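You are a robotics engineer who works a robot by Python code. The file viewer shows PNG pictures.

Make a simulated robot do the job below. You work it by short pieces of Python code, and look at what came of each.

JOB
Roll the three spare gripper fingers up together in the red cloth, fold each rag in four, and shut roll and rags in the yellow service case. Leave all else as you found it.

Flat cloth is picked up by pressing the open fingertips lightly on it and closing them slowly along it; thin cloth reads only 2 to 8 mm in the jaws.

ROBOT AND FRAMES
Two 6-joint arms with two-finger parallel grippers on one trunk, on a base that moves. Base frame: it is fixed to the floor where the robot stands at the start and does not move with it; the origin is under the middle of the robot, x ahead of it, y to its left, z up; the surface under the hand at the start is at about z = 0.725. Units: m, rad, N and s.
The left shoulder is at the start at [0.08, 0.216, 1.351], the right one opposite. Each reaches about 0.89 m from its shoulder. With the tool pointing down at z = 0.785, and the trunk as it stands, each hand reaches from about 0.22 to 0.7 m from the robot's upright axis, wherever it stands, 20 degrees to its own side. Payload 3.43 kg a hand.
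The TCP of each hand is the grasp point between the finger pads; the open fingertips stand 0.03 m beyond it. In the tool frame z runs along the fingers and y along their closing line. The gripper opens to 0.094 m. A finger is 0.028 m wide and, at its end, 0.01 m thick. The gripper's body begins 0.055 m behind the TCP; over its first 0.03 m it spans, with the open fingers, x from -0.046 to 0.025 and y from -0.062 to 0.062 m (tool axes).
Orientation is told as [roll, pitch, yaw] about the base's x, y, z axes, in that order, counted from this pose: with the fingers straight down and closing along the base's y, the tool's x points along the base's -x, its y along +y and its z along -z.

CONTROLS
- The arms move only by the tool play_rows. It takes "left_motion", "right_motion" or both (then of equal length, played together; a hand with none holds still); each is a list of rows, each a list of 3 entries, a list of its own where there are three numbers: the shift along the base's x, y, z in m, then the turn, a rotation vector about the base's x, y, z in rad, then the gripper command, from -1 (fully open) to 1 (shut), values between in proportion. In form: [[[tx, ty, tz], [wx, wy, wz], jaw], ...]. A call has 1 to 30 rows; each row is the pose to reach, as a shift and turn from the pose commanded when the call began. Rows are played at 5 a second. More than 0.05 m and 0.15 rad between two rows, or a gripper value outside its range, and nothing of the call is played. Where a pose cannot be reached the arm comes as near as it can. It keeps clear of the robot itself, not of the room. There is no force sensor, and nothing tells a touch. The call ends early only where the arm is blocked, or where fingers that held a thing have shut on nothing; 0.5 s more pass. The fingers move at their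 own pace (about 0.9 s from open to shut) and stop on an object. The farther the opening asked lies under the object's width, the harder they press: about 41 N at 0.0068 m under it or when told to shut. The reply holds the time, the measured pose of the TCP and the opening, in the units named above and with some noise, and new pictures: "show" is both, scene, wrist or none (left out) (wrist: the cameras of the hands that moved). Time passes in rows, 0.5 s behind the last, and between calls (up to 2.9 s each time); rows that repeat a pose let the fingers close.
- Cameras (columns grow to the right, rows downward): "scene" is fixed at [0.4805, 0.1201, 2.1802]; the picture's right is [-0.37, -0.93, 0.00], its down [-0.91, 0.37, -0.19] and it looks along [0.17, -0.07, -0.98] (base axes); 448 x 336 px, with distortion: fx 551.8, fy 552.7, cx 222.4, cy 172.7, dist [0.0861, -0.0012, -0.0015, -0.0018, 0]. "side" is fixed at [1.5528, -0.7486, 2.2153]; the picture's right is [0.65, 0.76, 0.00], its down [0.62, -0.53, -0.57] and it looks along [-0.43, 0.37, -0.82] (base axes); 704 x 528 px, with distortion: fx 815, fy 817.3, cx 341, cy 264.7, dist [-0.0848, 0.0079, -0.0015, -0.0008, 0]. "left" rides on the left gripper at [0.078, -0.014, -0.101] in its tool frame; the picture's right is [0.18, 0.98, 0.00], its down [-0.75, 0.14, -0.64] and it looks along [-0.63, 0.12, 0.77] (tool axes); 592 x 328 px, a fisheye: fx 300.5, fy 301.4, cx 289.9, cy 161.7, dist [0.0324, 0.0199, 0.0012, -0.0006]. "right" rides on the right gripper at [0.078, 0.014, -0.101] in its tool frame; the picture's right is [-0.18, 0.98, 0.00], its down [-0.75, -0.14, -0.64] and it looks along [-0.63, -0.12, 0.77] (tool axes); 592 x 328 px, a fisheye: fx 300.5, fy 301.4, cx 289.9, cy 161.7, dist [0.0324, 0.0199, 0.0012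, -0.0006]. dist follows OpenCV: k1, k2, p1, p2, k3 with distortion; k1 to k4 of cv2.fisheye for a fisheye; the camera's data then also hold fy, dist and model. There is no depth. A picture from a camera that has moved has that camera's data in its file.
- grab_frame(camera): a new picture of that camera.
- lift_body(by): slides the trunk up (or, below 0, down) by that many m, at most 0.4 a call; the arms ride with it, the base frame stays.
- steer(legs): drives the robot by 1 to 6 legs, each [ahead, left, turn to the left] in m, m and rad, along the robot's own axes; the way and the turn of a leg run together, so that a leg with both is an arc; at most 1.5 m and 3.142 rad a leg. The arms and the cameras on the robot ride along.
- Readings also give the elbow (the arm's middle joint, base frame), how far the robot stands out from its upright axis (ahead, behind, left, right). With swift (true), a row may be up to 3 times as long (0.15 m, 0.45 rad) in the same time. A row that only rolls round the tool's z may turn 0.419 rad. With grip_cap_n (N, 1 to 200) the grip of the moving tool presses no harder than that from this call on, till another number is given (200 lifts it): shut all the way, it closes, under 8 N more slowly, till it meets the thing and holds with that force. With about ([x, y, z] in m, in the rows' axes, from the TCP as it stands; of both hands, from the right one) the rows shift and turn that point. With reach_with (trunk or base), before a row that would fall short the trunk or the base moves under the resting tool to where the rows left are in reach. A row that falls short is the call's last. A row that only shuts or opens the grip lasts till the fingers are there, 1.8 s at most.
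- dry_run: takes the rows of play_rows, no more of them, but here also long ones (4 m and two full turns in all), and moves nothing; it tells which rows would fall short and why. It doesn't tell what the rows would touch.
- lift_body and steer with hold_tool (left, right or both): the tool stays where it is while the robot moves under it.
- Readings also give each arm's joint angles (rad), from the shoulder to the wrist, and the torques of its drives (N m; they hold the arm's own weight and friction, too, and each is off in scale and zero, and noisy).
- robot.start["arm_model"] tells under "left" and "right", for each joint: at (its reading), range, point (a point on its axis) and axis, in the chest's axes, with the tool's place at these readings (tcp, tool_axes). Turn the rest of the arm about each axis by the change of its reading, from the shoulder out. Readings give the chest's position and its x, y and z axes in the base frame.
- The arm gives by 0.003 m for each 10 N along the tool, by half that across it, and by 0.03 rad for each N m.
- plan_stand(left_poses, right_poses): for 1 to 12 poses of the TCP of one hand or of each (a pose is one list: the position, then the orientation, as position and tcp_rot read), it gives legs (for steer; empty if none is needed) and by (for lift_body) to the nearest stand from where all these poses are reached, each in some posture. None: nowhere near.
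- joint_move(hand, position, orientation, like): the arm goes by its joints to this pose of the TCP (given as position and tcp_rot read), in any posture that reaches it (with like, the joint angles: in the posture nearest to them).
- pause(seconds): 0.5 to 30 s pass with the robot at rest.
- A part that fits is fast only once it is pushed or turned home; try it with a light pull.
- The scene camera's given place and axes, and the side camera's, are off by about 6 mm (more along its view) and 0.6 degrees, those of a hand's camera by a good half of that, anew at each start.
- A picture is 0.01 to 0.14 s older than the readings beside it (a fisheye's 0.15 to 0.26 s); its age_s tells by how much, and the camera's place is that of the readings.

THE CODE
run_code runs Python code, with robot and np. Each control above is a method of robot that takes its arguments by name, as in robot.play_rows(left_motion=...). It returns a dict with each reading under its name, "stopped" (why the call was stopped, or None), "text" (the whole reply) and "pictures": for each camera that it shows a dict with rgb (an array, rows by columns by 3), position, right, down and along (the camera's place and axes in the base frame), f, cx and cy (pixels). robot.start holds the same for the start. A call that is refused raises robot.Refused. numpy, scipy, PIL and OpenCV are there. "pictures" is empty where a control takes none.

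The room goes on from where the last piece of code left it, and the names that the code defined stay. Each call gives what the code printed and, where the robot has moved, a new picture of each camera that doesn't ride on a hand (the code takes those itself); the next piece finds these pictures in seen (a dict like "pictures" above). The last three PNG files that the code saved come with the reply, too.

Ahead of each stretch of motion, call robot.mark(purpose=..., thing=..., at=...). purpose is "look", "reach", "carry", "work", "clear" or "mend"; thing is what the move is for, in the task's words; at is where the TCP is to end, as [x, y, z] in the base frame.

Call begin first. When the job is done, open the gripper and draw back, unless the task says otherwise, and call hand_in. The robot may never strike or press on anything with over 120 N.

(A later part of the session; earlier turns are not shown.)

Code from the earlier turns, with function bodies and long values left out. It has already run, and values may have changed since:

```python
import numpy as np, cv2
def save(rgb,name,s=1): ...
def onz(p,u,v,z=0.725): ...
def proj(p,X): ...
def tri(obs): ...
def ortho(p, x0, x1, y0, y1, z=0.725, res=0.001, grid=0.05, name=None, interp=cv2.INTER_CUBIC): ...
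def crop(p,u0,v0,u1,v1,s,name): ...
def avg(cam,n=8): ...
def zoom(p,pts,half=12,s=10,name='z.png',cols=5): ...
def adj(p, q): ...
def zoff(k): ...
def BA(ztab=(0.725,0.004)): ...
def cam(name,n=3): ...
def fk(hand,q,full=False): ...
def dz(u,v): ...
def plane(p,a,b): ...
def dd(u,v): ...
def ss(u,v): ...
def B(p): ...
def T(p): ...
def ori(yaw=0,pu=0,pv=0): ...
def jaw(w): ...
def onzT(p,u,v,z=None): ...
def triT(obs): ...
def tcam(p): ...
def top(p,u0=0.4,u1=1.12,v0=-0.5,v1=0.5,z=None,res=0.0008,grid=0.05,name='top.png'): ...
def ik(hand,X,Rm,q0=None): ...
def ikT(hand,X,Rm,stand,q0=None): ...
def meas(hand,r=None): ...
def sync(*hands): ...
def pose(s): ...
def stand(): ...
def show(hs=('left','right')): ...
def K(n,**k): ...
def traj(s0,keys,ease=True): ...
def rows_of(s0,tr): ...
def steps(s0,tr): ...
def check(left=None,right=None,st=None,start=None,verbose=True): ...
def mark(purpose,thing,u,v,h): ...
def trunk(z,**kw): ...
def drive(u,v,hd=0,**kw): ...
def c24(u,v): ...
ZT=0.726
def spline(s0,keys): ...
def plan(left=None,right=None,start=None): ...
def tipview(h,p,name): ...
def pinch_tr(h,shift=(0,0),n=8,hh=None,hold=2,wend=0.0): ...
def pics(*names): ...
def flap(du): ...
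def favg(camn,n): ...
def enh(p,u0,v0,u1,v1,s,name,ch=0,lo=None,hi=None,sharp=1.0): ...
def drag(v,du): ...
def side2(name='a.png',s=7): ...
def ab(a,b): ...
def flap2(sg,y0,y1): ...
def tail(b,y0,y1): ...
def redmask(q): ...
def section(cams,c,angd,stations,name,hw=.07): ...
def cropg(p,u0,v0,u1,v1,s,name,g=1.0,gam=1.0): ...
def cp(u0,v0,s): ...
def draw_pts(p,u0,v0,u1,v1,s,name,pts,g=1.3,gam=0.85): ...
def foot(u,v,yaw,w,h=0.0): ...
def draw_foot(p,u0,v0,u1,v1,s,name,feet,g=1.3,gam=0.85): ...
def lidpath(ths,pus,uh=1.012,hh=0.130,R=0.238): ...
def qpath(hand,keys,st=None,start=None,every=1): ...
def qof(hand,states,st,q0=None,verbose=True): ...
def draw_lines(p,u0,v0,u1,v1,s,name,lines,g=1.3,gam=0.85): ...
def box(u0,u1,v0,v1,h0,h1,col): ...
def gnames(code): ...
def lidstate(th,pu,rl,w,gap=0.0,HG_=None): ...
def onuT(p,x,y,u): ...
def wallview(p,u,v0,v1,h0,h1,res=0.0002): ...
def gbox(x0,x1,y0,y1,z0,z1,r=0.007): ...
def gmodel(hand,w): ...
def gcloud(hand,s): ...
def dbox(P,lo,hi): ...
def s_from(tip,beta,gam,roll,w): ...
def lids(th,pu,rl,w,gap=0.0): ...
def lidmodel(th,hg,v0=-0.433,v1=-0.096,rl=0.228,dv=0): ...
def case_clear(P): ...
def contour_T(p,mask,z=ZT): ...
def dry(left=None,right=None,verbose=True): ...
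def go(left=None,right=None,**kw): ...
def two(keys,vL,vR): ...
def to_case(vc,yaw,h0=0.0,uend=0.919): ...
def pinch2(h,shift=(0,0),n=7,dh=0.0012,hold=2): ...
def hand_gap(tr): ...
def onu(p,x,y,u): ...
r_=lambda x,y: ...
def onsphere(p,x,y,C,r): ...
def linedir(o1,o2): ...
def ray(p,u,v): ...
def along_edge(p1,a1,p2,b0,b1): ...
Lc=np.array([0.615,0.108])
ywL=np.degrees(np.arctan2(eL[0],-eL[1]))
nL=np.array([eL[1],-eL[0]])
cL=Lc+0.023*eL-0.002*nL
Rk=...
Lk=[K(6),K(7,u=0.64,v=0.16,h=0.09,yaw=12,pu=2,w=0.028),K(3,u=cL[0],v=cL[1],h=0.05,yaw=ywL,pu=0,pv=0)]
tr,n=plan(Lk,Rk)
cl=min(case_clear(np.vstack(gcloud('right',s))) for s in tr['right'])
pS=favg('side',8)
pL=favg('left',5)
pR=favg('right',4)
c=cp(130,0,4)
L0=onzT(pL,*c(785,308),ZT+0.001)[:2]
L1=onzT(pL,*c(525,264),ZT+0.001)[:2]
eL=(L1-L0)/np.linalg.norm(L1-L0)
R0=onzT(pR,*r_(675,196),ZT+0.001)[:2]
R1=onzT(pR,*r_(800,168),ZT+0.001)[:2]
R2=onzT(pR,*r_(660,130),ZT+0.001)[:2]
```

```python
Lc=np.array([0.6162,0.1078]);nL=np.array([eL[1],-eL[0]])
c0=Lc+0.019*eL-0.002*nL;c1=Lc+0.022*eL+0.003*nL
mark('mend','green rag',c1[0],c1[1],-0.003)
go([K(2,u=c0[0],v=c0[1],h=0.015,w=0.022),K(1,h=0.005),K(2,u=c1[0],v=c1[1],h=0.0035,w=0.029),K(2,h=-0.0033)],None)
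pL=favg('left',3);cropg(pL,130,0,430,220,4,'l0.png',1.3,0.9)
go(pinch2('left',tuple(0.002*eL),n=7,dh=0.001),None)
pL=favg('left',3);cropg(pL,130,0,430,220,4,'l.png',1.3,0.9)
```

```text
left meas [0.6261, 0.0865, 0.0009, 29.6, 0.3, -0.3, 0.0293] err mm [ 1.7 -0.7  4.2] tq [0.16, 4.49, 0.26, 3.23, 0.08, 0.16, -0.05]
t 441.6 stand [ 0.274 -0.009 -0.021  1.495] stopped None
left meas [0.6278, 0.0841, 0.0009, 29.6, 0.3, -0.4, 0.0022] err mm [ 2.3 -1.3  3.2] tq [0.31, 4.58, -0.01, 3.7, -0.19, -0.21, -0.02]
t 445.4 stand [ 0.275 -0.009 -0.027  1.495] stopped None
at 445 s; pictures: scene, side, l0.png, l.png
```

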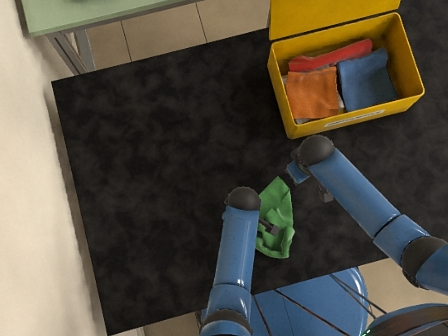

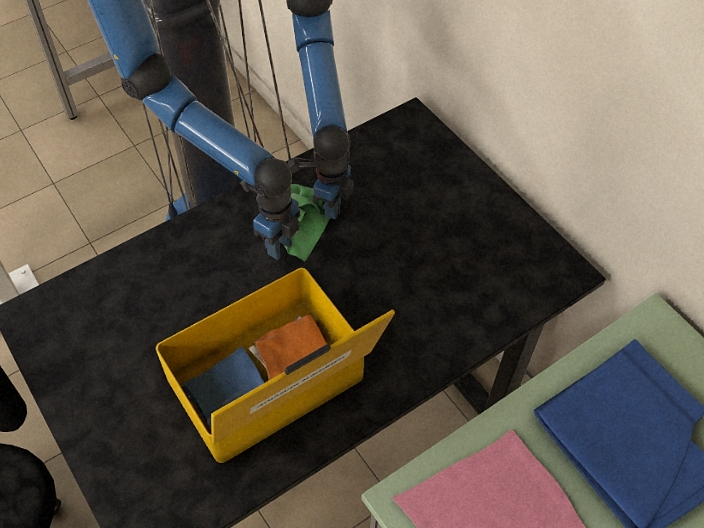

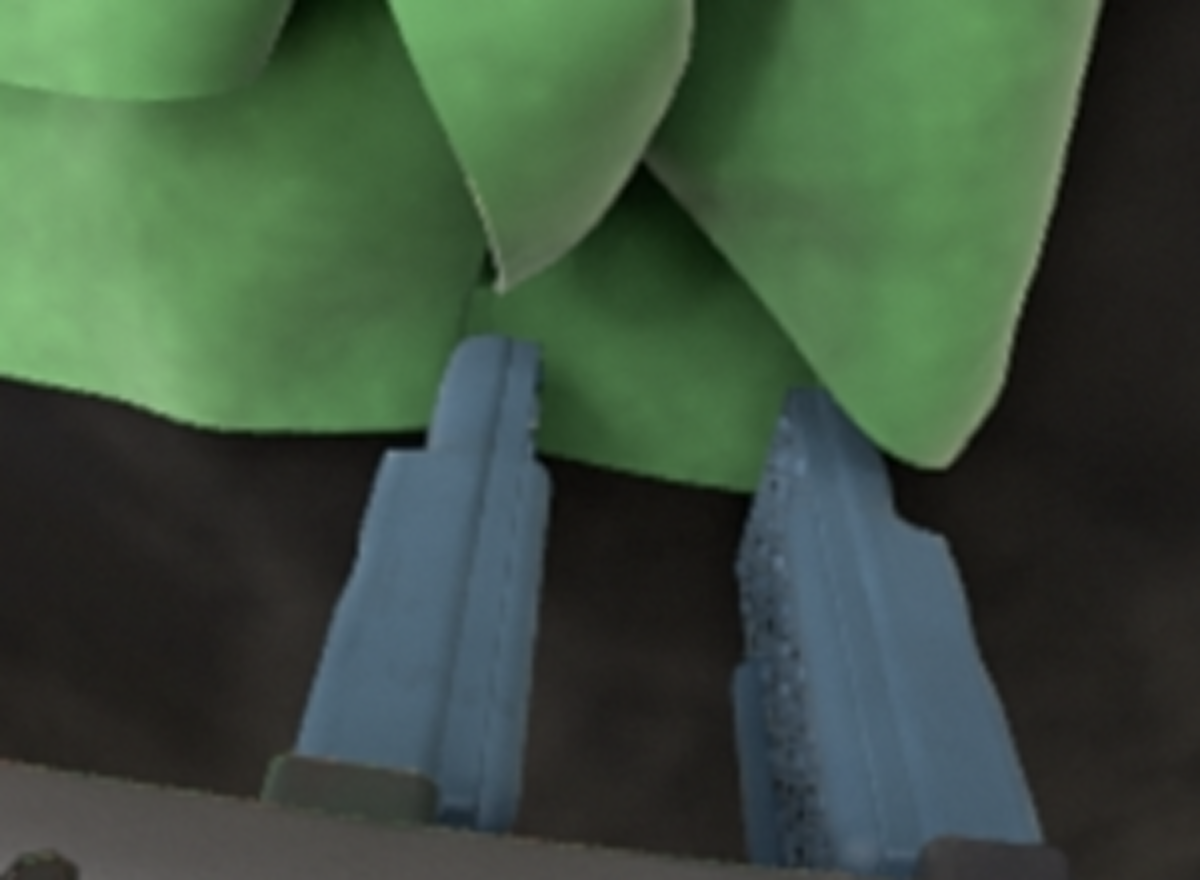

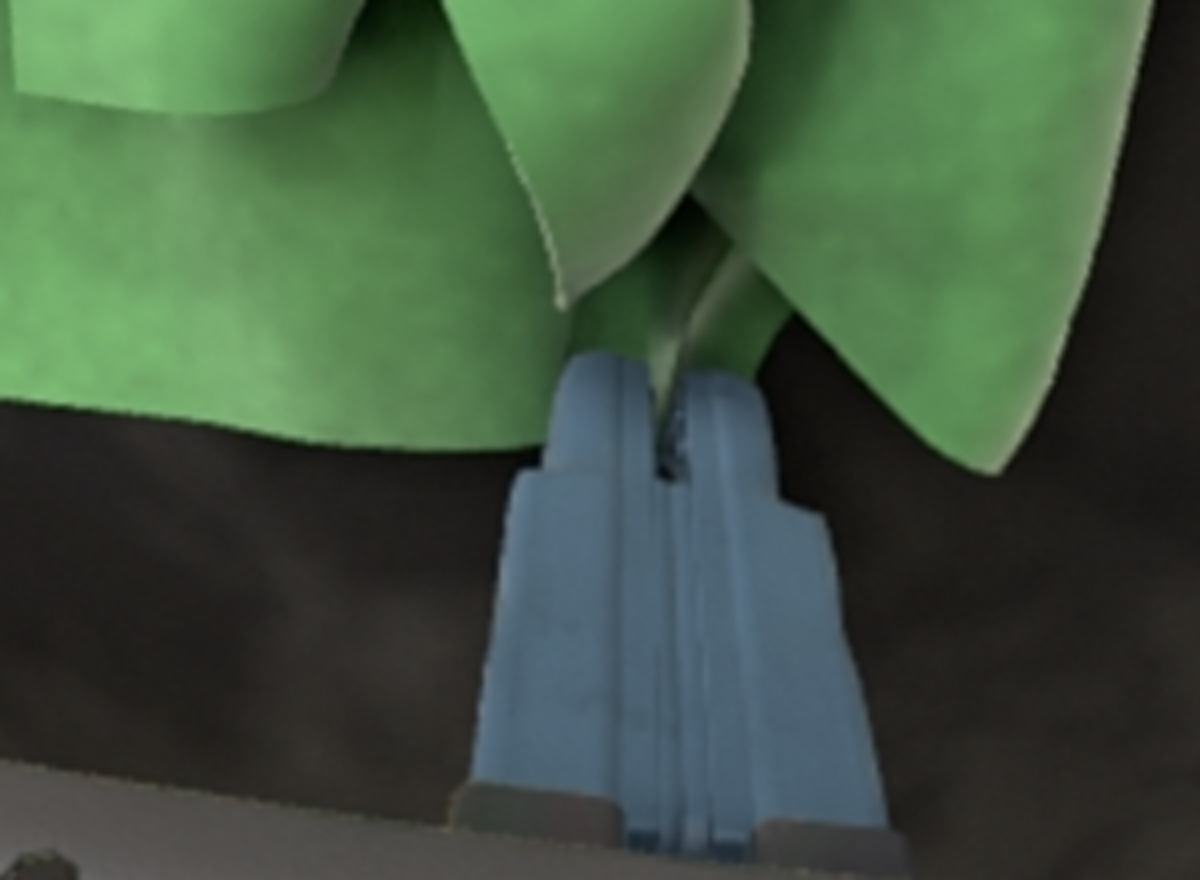

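```python
eR=np.array([-0.40,0.917]);nR=np.array([-0.917,-0.40]);cR=R0+0.0225*eR+0.003*nR
Lk=[K(1,h=0.006),K(5,u=0.645,v=0.152,h=0.022,yaw=18)]
Rk=[K(2),K(4,u=cR[0],v=cR[1],h=0.022,yaw=22,w=0.029)]
print(check(Lk,Rk),dry(Lk,Rk))
tr,n=plan(Lk,Rk);print(hand_gap(tr))
assert min(hand_gap(tr))>0.04
mark('mend','green rag',cR[0],cR[1],0.022)
go(Lk,Rk)
pR=favg('right',4);draw_foot(pR,130,0,430,220,4,'r.png',[(cR[0],cR[1],22,0.029,0.001)],1.2,0.9)
pS=favg('side',8);cropg(pS,250,160,380,280,8,'a.png',1.5,0.85)
```

```text
left rows 6 step 0.019 0.056 unreach [] 0.0 elbowq 1.19..1.28 wristq -1.21 roll 0.50..0.93 elbow zmin 1.13 vmax 0.20
right rows 6 step 0.025 0.012 unreach [] 0.0 elbowq 0.91..1.26 wristq -1.32 roll 0.04..0.15 elbow zmin 1.14 vmax -0.17
dry: every row is in reach
True True
[0.075, 0.081, 0.085, 0.084, 0.079, 0.076]
left meas [0.6461, 0.1529, 0.0226, 18.1, -0.0, 0.0, 0.0022] err mm [1.1 0.9 0.6] tq [0.29, 6.46, 0.02, 6.07, 0.08, -0.1, -0.05]
right meas [0.6921, -0.0277, 0.0221, 21.9, -0.0, -0.2, 0.0295] err mm [ 0.6 -0.1  0.1] tq [0.6, 9.88, 0.64, 5.86, -0.08, -0.13, -0.15]
t 447.1 stand [ 0.276 -0.009 -0.027  1.495] stopped None
at 447 s; pictures: scene, side, r.png, a.png
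```

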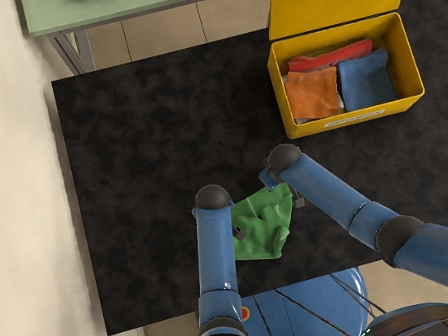

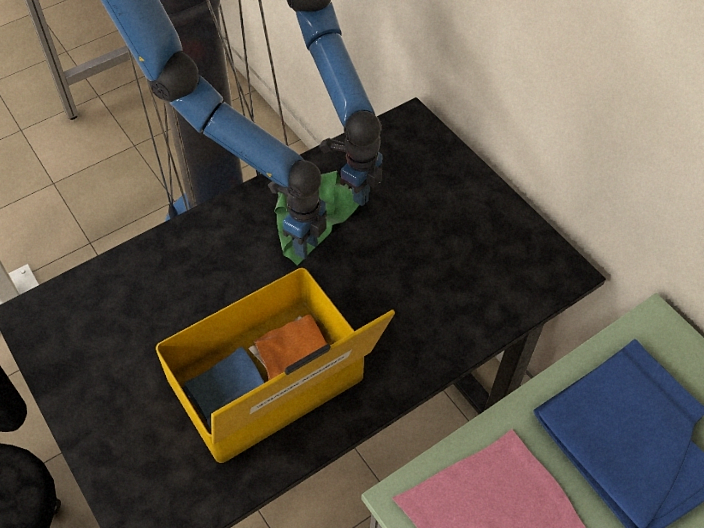

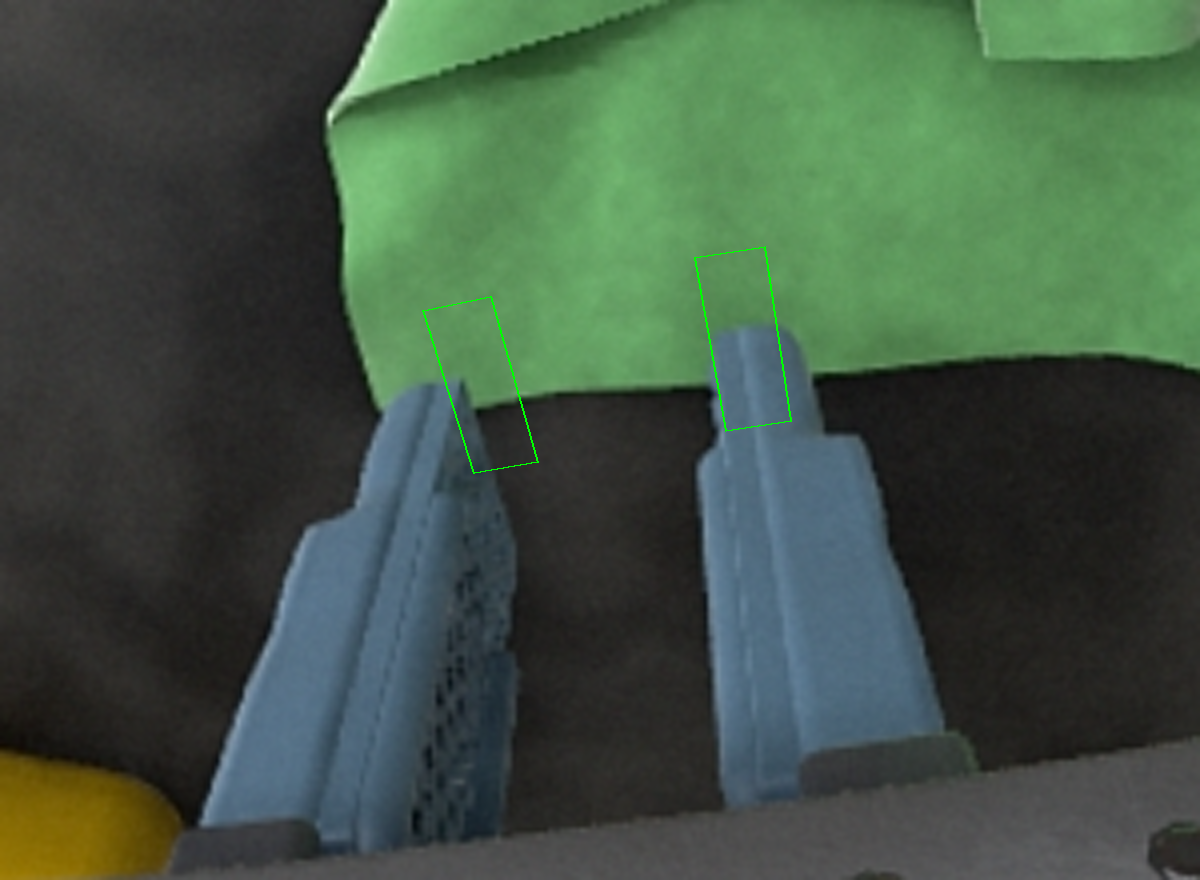

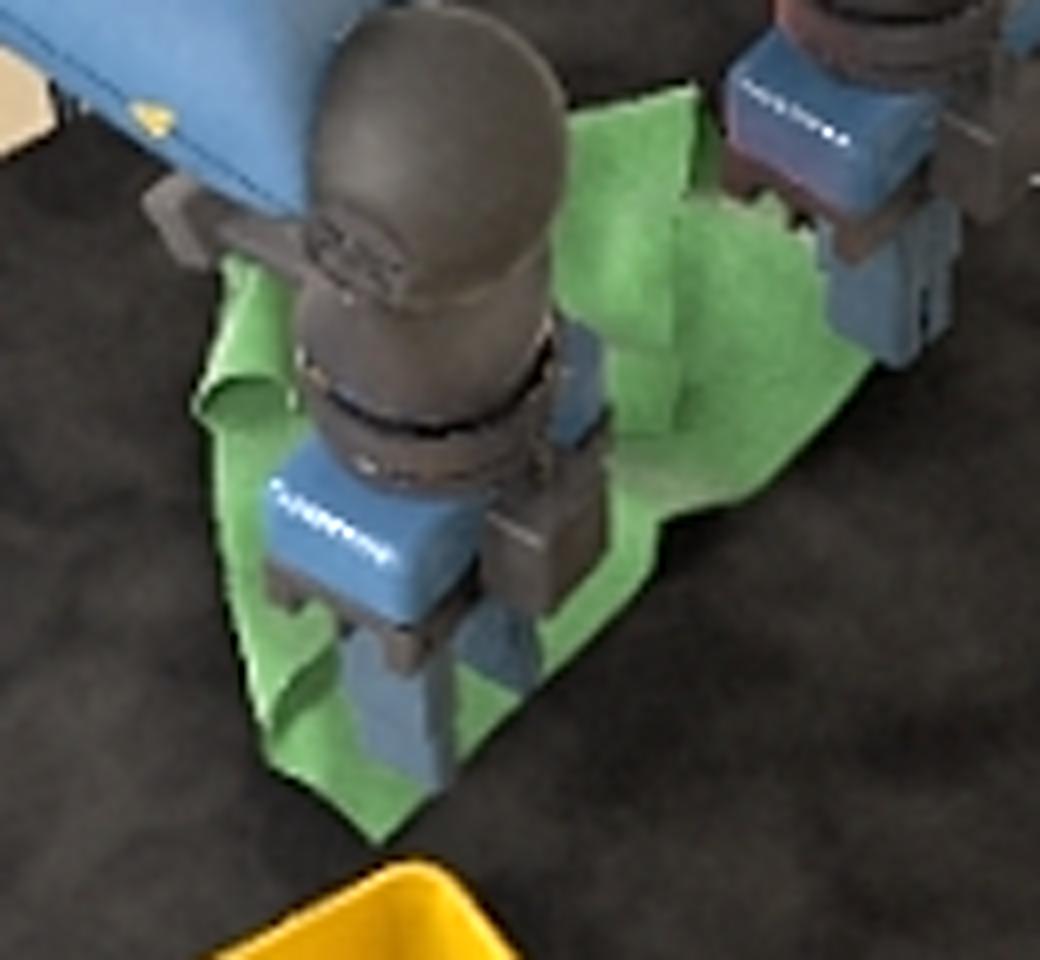

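```python
ps=favg('side',6); pr=favg('right',6); pc=favg('scene',6); pl=favg('left',4)
cropg(pr,0,0,592,328,2,'a.png',1.2,0.85)
cropg(ps,200,120,400,320,5,'b.png',1.2,0.85)
cropg(pc,120,80,330,260,5,'c.png',1.2,0.85)
```

```text
at 447 s; pictures: a.png, b.png, c.png
```

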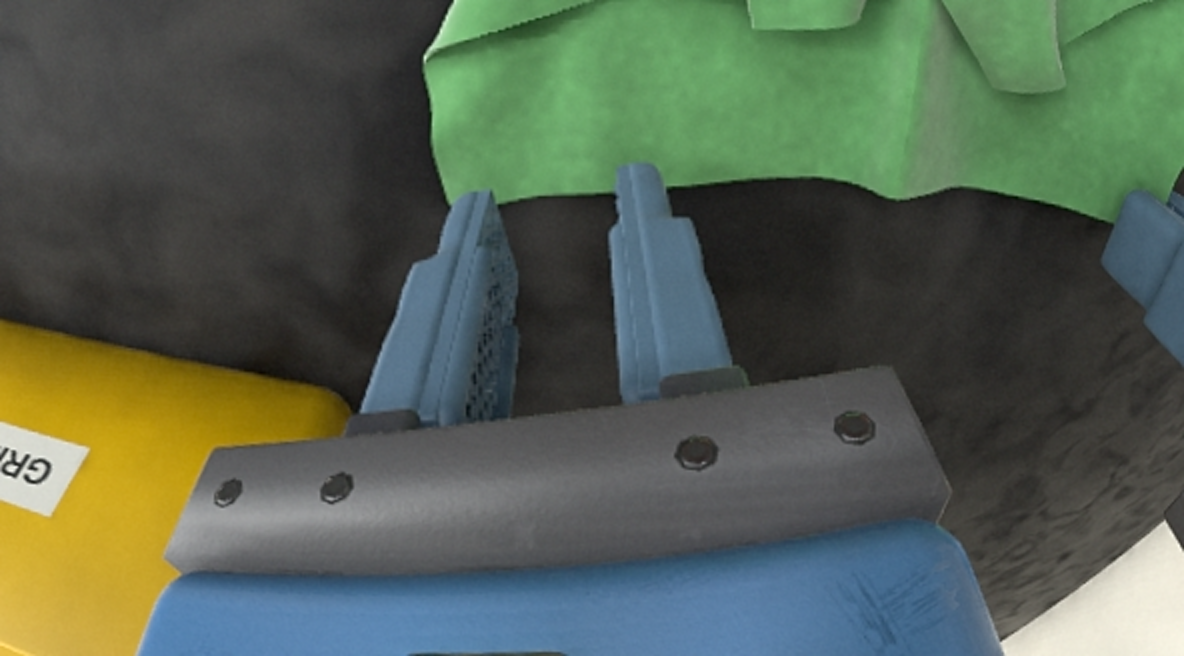

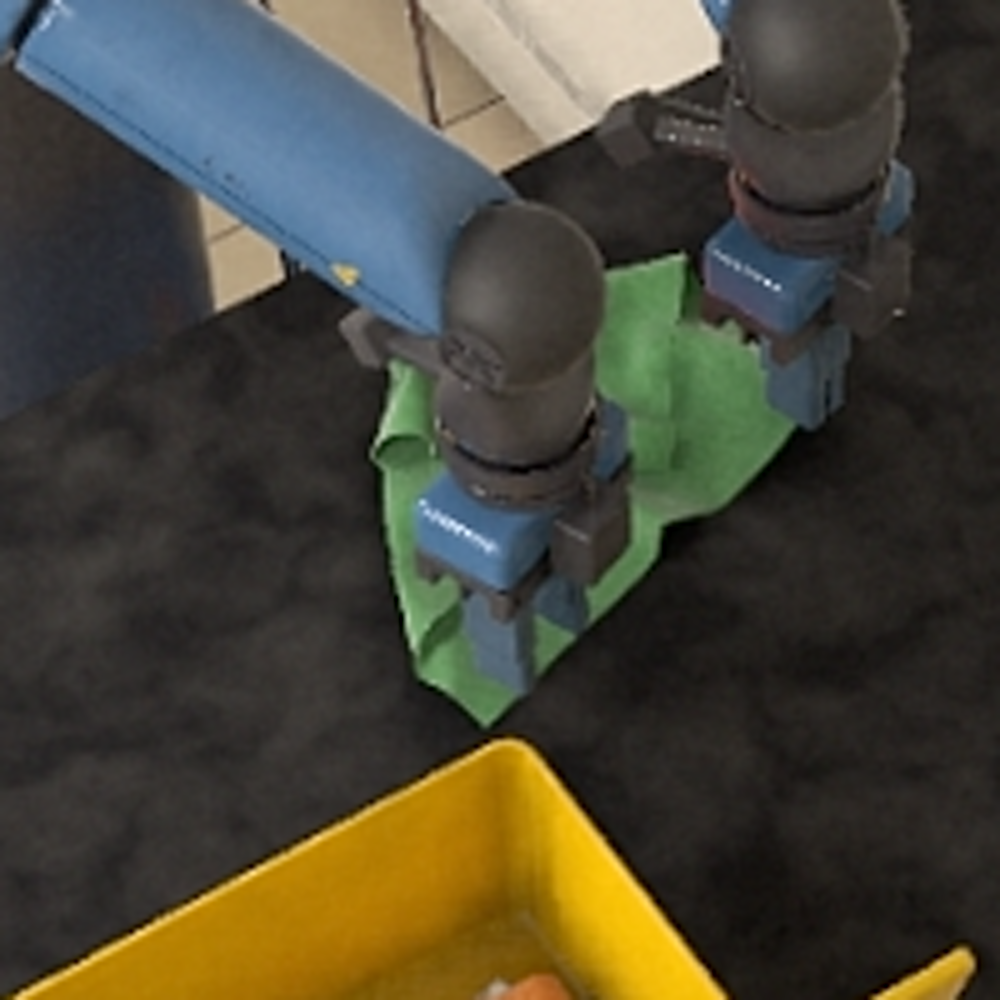

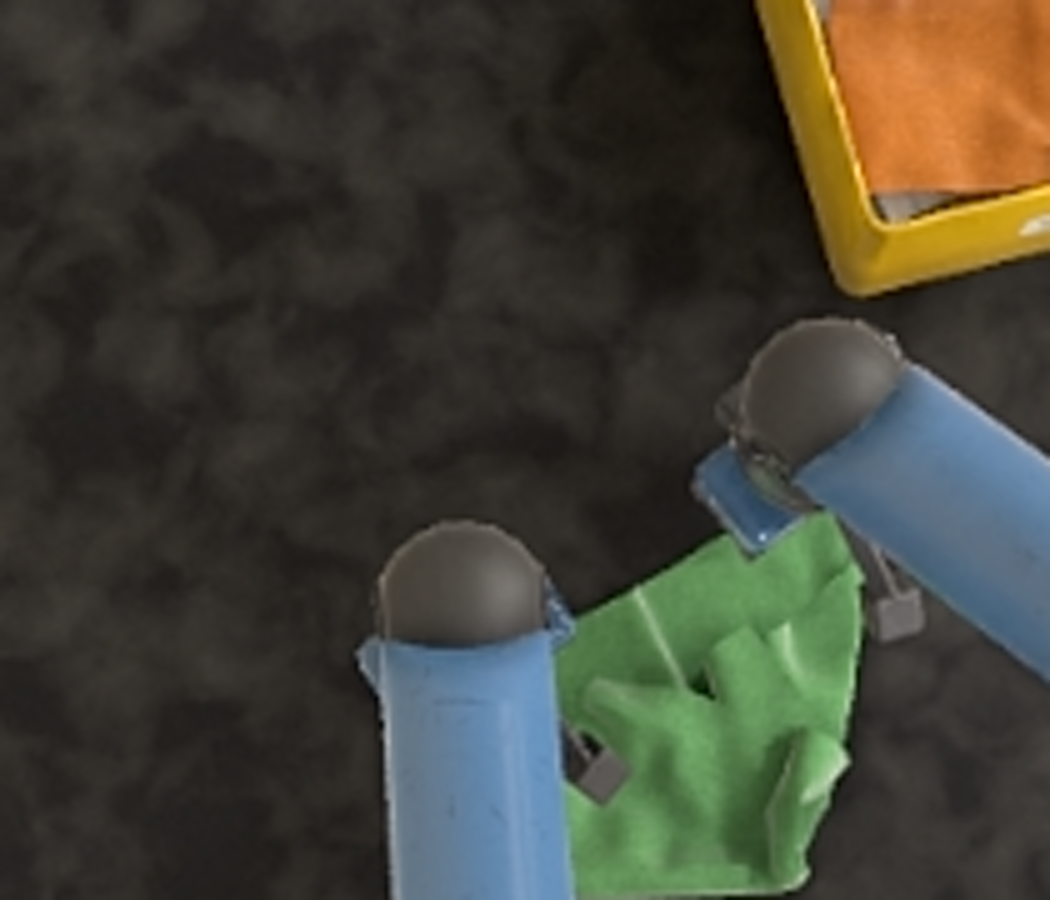

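```python
c=cp(200,120,5)
print('side corner z=.002',onzT(ps,*c(487,725),0.002))
print('right corner', onzT(pr,*r_(450,210),0.002))
print('tri',triT([(ps,*c(487,725)),(pr,*r_(450,210))]))
for x,y in [(500,204),(560,197),(610,193),(680,186),(800,177),(895,200),(432,140),(424,62)]:
    print((x,y),np.round(onzT(pr,*r_(x,y),0.002),4))
cropg(pr,170,20,370,170,6,'a.png',1.3,0.85)
```

```text
side corner z=.002 [0.25219983 0.18970254 0.002     ]
right corner [ 1.13754754 -0.16207645  0.002     ]
tri (array([ 0.70391796, -0.06042739,  0.73141232]), [0.0008, 0.0008])
(500, 204) [ 1.1115 -0.079   0.002 ]
(560, 197) [1.0803 0.0173 0.002 ]
(610, 193) [1.057  0.0965 0.002 ]
(680, 186) [1.0204 0.2063 0.002 ]
(800, 177) [0.9565 0.4012 0.002 ]
(895, 200) [0.9518 0.5958 0.002 ]
(432, 140) [ 1.0141 -0.2012  0.002 ]
(424, 62) [ 0.8878 -0.2235  0.002 ]
at 447 s; pictures: a.png
```

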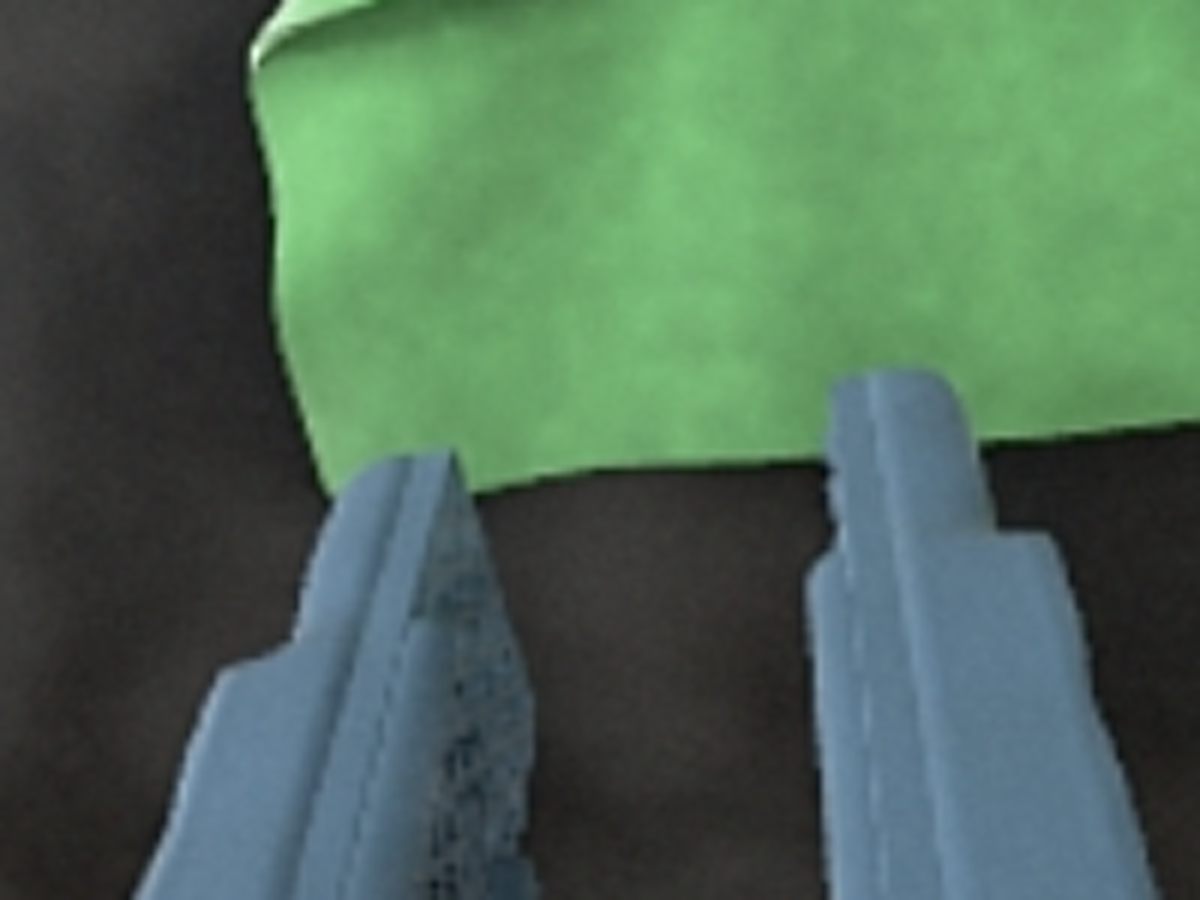

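```python
z=ZT+0.002
c6=cp(170,20,6)
print('side corner',onzT(ps,*c(487,725),z))
for x,y in [(340,515),(480,493),(600,470),(820,458),(980,442),(1190,423),(278,320),(252,70)]:
    print((x,y),np.round(onzT(pr,*c6(x,y),z),4))
```

```text
side corner [ 0.7015584  -0.06000739  0.728     ]
(340, 515) [ 0.7066 -0.0592  0.728 ]
(480, 493) [ 0.7017 -0.0456  0.728 ]
(600, 470) [ 0.697  -0.0343  0.728 ]
(820, 458) [ 0.6916 -0.0135  0.728 ]
(980, 442) [0.6867 0.0013 0.728 ]
(1190, 423) [0.68  0.021 0.728]
(278, 320) [ 0.6863 -0.0669  0.728 ]
(252, 70) [ 0.6623 -0.0711  0.728 ]
at 447 s; pictures: none, as the robot has not moved
```

```python
eR=np.array([-np.sin(np.radians(20)),np.cos(np.radians(20))]);nR=np.array([-eR[1],eR[0]])
cR=np.array([0.7058,-0.0595])+0.0225*eR+0.004*nR
print(cR,eR,nR)
draw_foot(pr,170,20,370,170,6,'a.png',[(cR[0],cR[1],20,0.029,0.002)])
```

```text
[ 0.69434578 -0.039725  ] [-0.34202014  0.93969262] [-0.93969262 -0.34202014]
at 447 s; pictures: a.png
```

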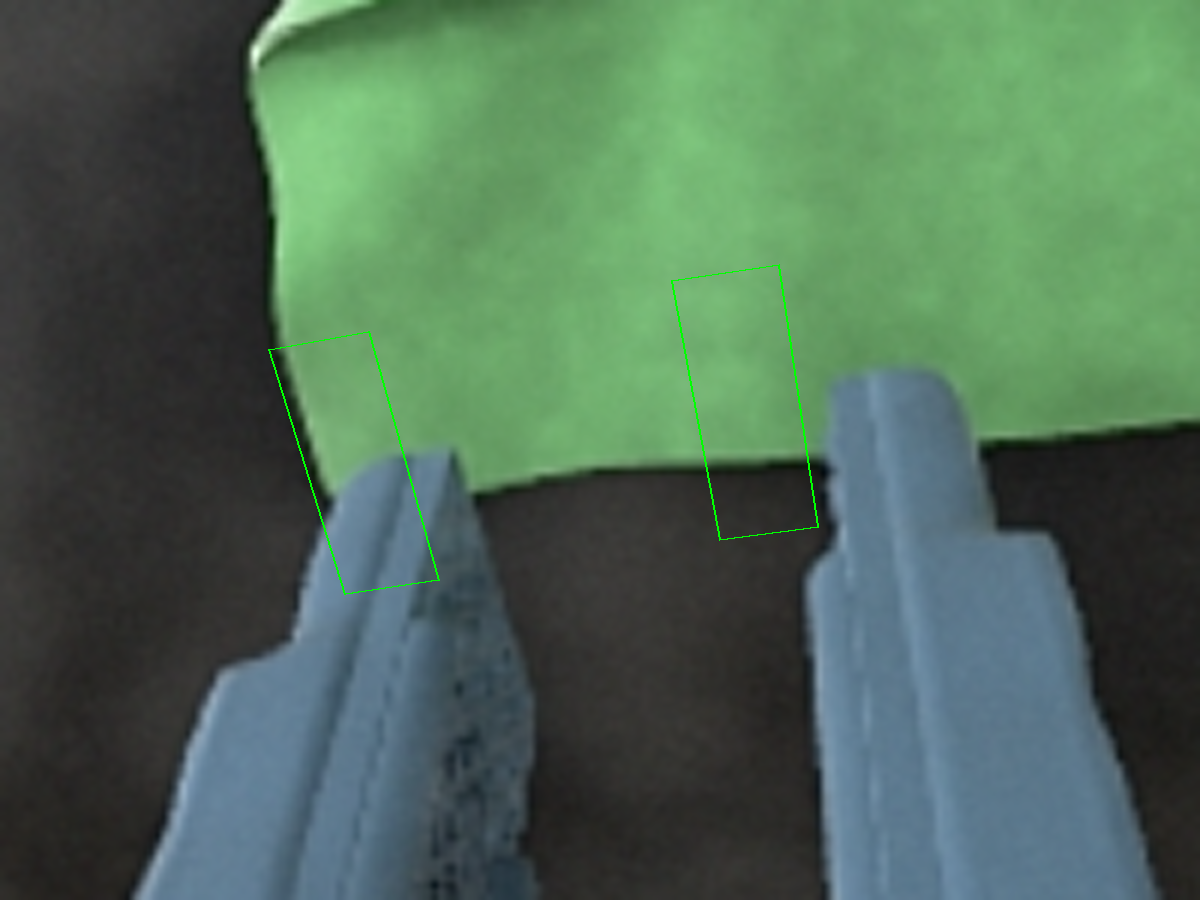

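```python
mark('reach','green rag',cR[0],cR[1],0.0)
go(None,[K(2,u=cR[0],v=cR[1],h=0.008,yaw=20),K(2,h=-0.0033),K(1)])
go(None,pinch2('right',0.008*eR,n=7,dh=0.001))
show()
pr=favg('right',3)
cropg(pr,170,20,370,170,6,'a.png',1.3,0.85)
```

```text
right meas [0.6957, -0.0397, 0.0007, 20.1, -0.0, 0.0, 0.0295] err mm [1.3 0.  4. ] tq [0.18, 8.22, 0.81, 2.94, -0.11, 0.1, -0.1]
t 448.5 stand [ 0.274 -0.009 -0.027  1.495] stopped None
right meas [0.6938, -0.0321, 0.0008, 20.0, 0.3, 0.1, 0.002] err mm [2.2 0.1 3.1] tq [-0.48, 7.86, 0.76, 3.18, 0.15, 0.09, -0.1]
t 450.3 stand [ 0.275 -0.009 -0.027  1.495] stopped None
left meas [0.6451, 0.1517, 0.0223, 18.1, 0.1, 0.0, 0.0022] err mm [ 0.1 -0.3  0.3] tq [0.18, 6.26, -0.08, 6.12, -0.03, -0.08, -0.04]
right meas [0.6938, -0.0321, 0.0008, 20.0, 0.3, 0.1, 0.002] err mm [2.2 0.1 3.1] tq [-0.48, 7.86, 0.76, 3.18, 0.15, 0.09, -0.1]
t 450.3 stand [ 0.275 -0.009 -0.027  1.495] stopped None
at 450 s; pictures: scene, side, a.png
```

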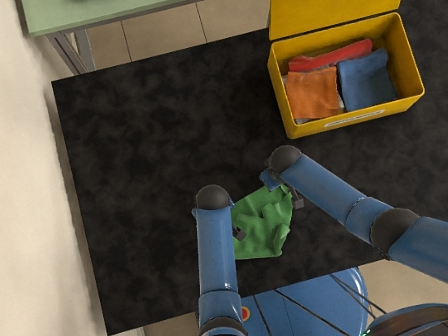

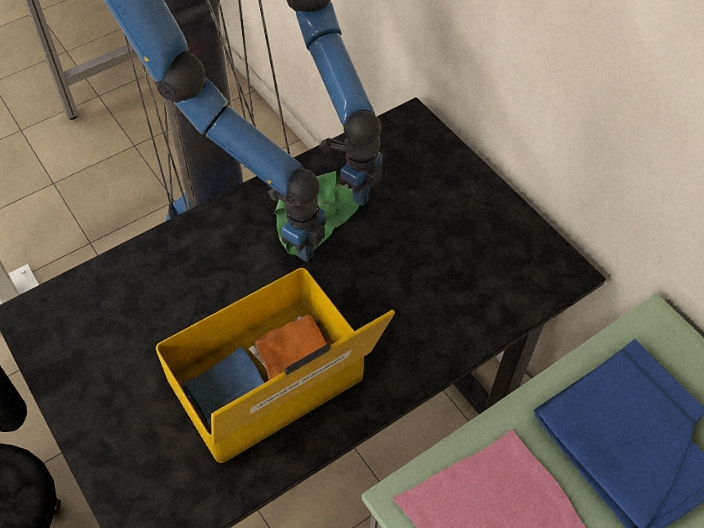

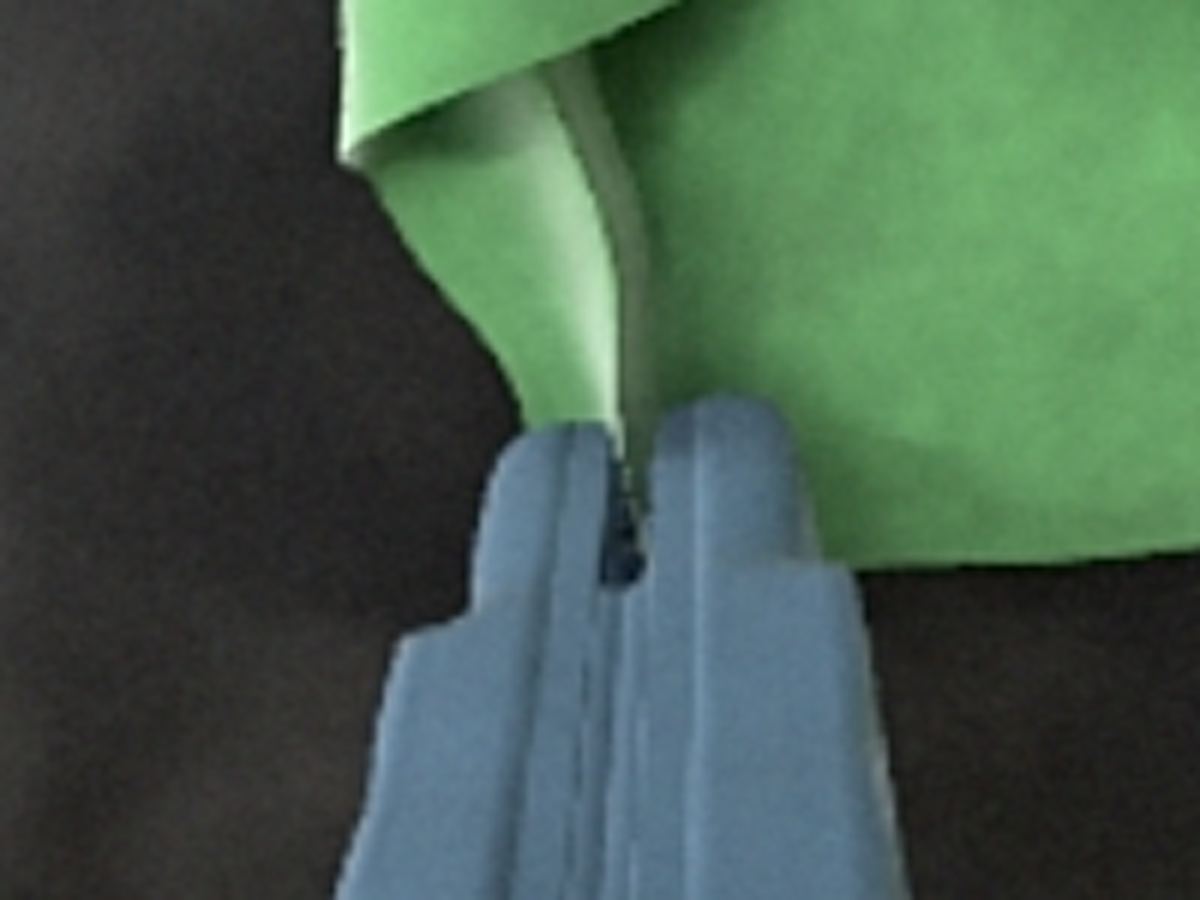

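```python
vL,vR=0.156,-0.042
Lk=[K(2,u=0.65,v=0.153,h=0.045,yaw=16),K(3,u=0.668,v=0.155,h=0.14,yaw=10,pu=5),K(3,u=0.70,v=vL,h=0.235,yaw=3,pu=10),K(3,u=0.725,v=vL,h=0.295,yaw=0,pu=14),K(1)]
Rk=[K(2,u=0.692,v=-0.035,h=0.04,yaw=17),K(3,u=0.695,v=-0.04,h=0.14,yaw=10,pu=5),K(3,u=0.708,v=vR,h=0.235,yaw=3,pu=10),K(3,u=0.725,v=vR,h=0.295,yaw=0,pu=14),K(1)]
check(Lk,Rk)
print(dry(Lk,Rk,False))
```

```text
left rows 12 step 0.036 0.054 unreach [] 0.0 elbowq 1.31..2.11 wristq -1.82 roll 0.14..0.48 elbow zmin 1.13 vmax 0.21
right rows 12 step 0.035 0.056 unreach [] 0.0 elbowq 0.88..1.97 wristq -1.83 roll 0.19..0.48 elbow zmin 1.13 vmax -0.17
True
at 450 s; pictures: scene, side
```

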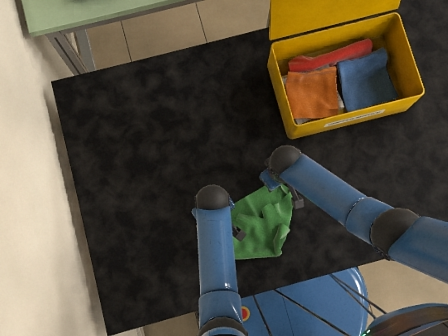

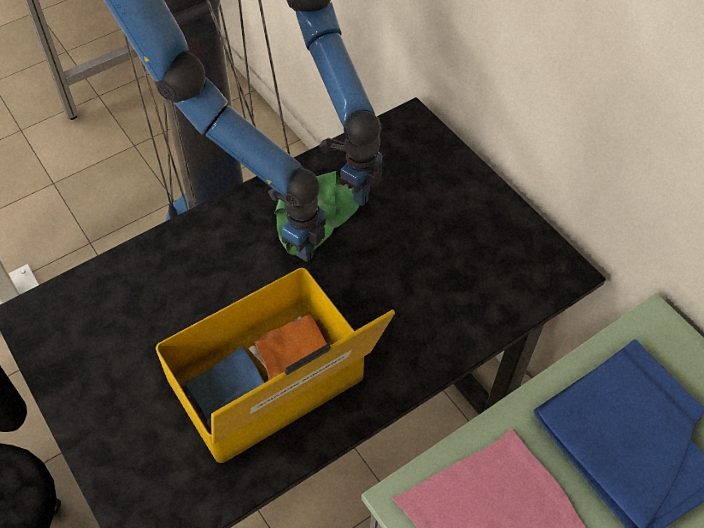

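```python
mark('work','green rag',0.725,0.057,0.295)
go(Lk,Rk)
ps=favg('side',4); pr=favg('right',3); pl=favg('left',3)
cropg(ps,220,70,440,290,5,'b.png',1.2,0.85)
cropg(pr,0,0,592,328,2,'a.png',1.2,0.85)
cropg(pl,0,0,592,328,2,'c.png',1.2,0.85)
```

```text
left meas [0.7255, 0.156, 0.2956, 0.1, 13.9, -0.1, 0.0022] err mm [0.5 0.  0.6] tq [0.17, 7.51, -0.05, 7.02, 0.0, 0.21, 0.0]
right meas [0.7249, -0.0427, 0.2952, 0.3, 13.9, 0.2, 0.002] err mm [-0.1 -0.7  0.2] tq [0.2, 8.23, 0.73, 6.61, -0.32, 0.29, -0.08]
t 453.1 stand [ 0.275 -0.009 -0.027  1.495] stopped None
at 456 s; pictures: scene, side, b.png, a.png, c.png
```

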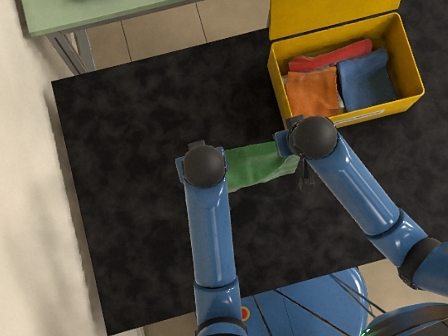

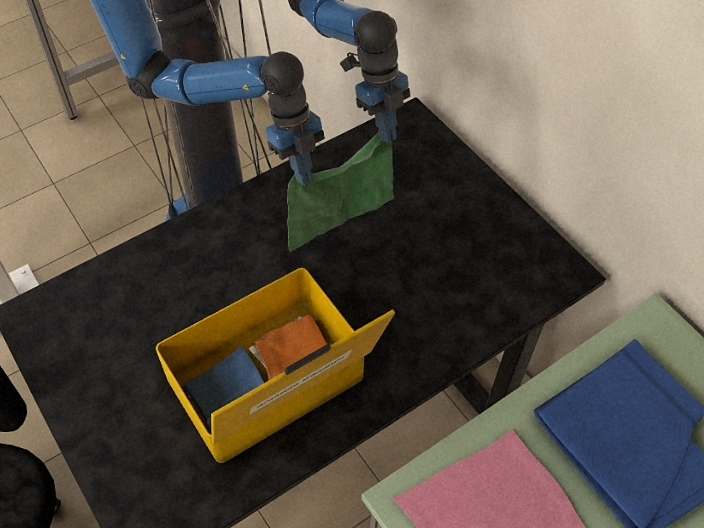

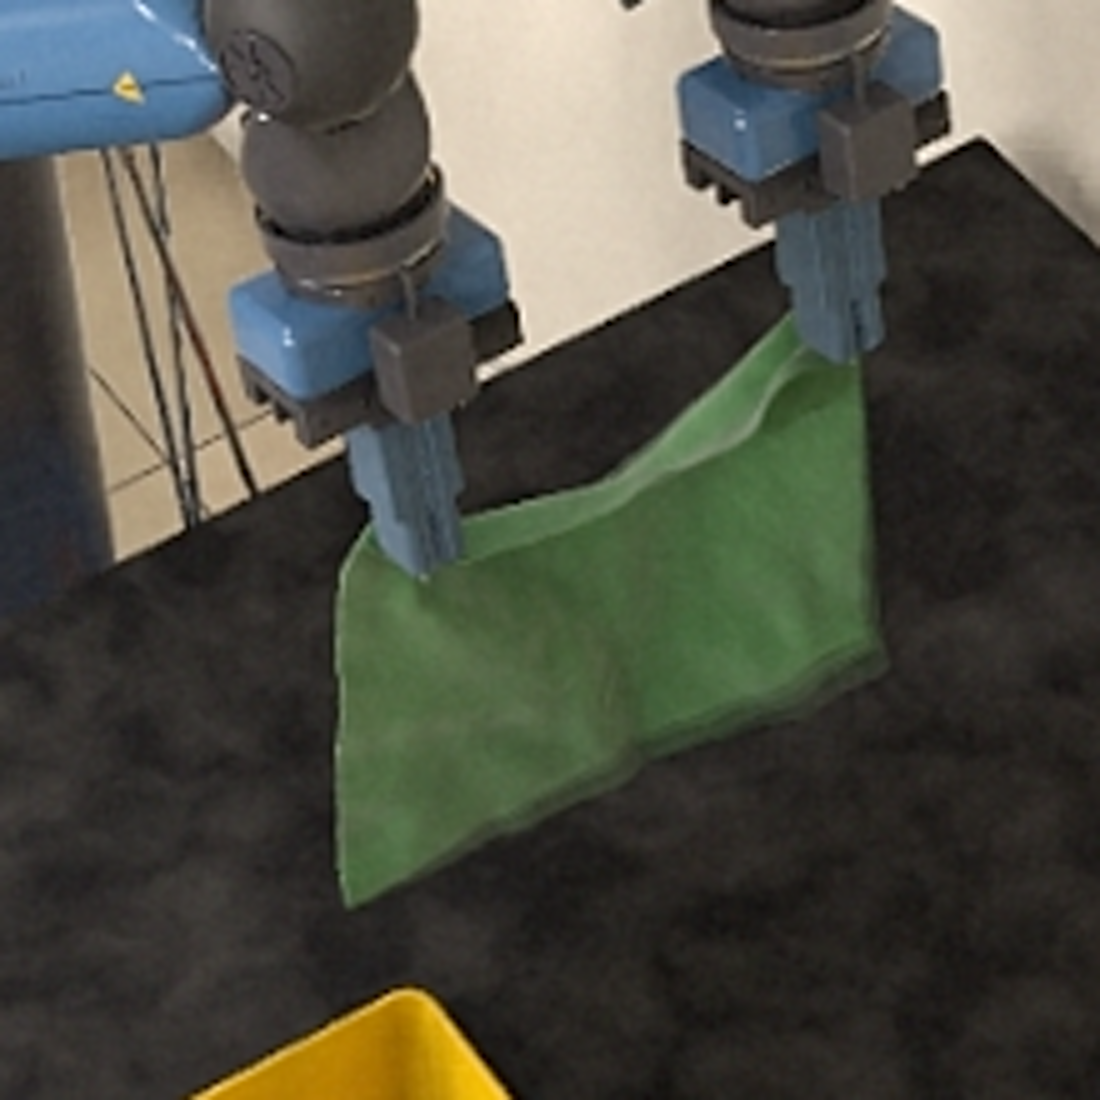

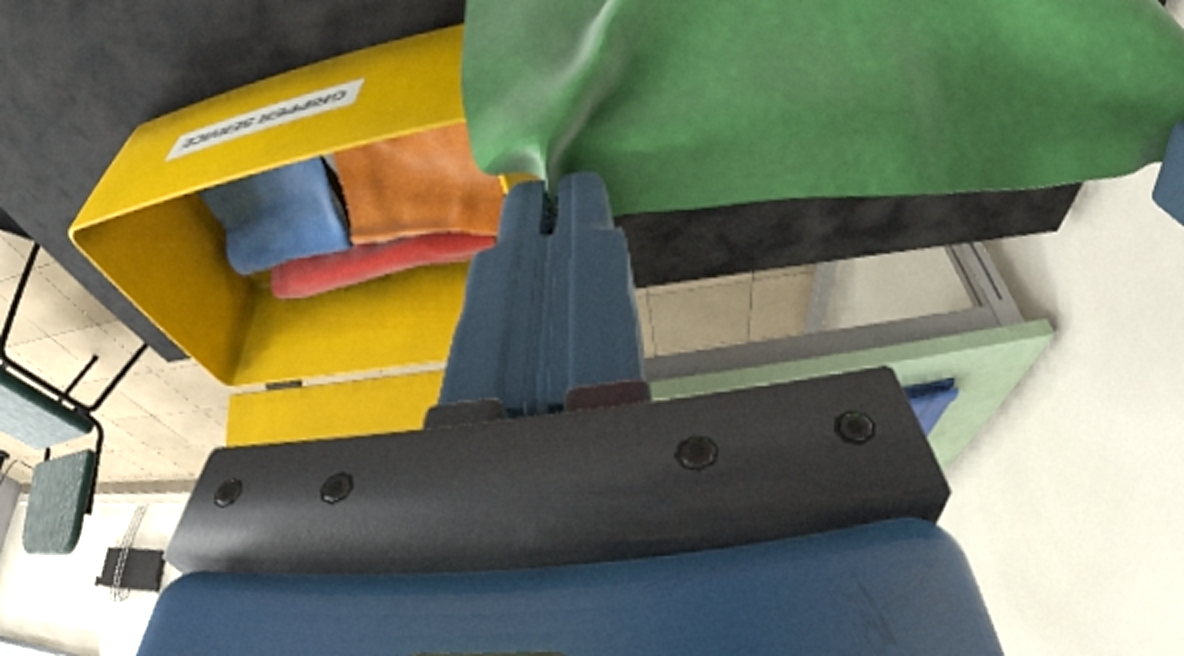

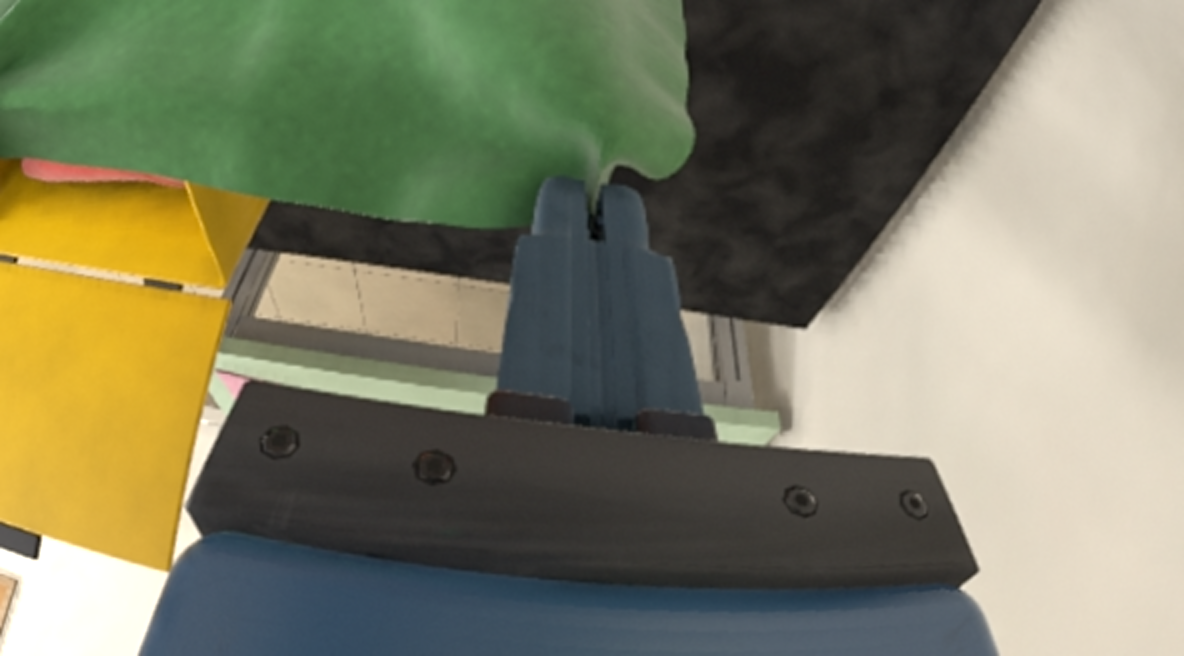

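```python
ps=favg('side',3); pc=favg('scene',3)
cropg(ps,260,120,420,280,6,'b.png',1.4,0.8)
cropg(pc,190,110,330,220,8,'a.png',1.4,0.8)
c=cp(220,70,5)
for px in [(348,908),(885,650)]:
    for h in [0.02,0.035,0.05]:
        print(px,h,np.round(onzT(ps,*c(*px),ZT+h),3))
```

```text
(348, 908) 0.02 [ 0.672 -0.061  0.746]
(348, 908) 0.035 [ 0.682 -0.066  0.761]
(348, 908) 0.05 [ 0.692 -0.071  0.776]
(885, 650) 0.02 [0.688 0.225 0.746]
(885, 650) 0.035 [0.697 0.217 0.761]
(885, 650) 0.05 [0.707 0.209 0.776]
at 456 s; pictures: b.png, a.png
```

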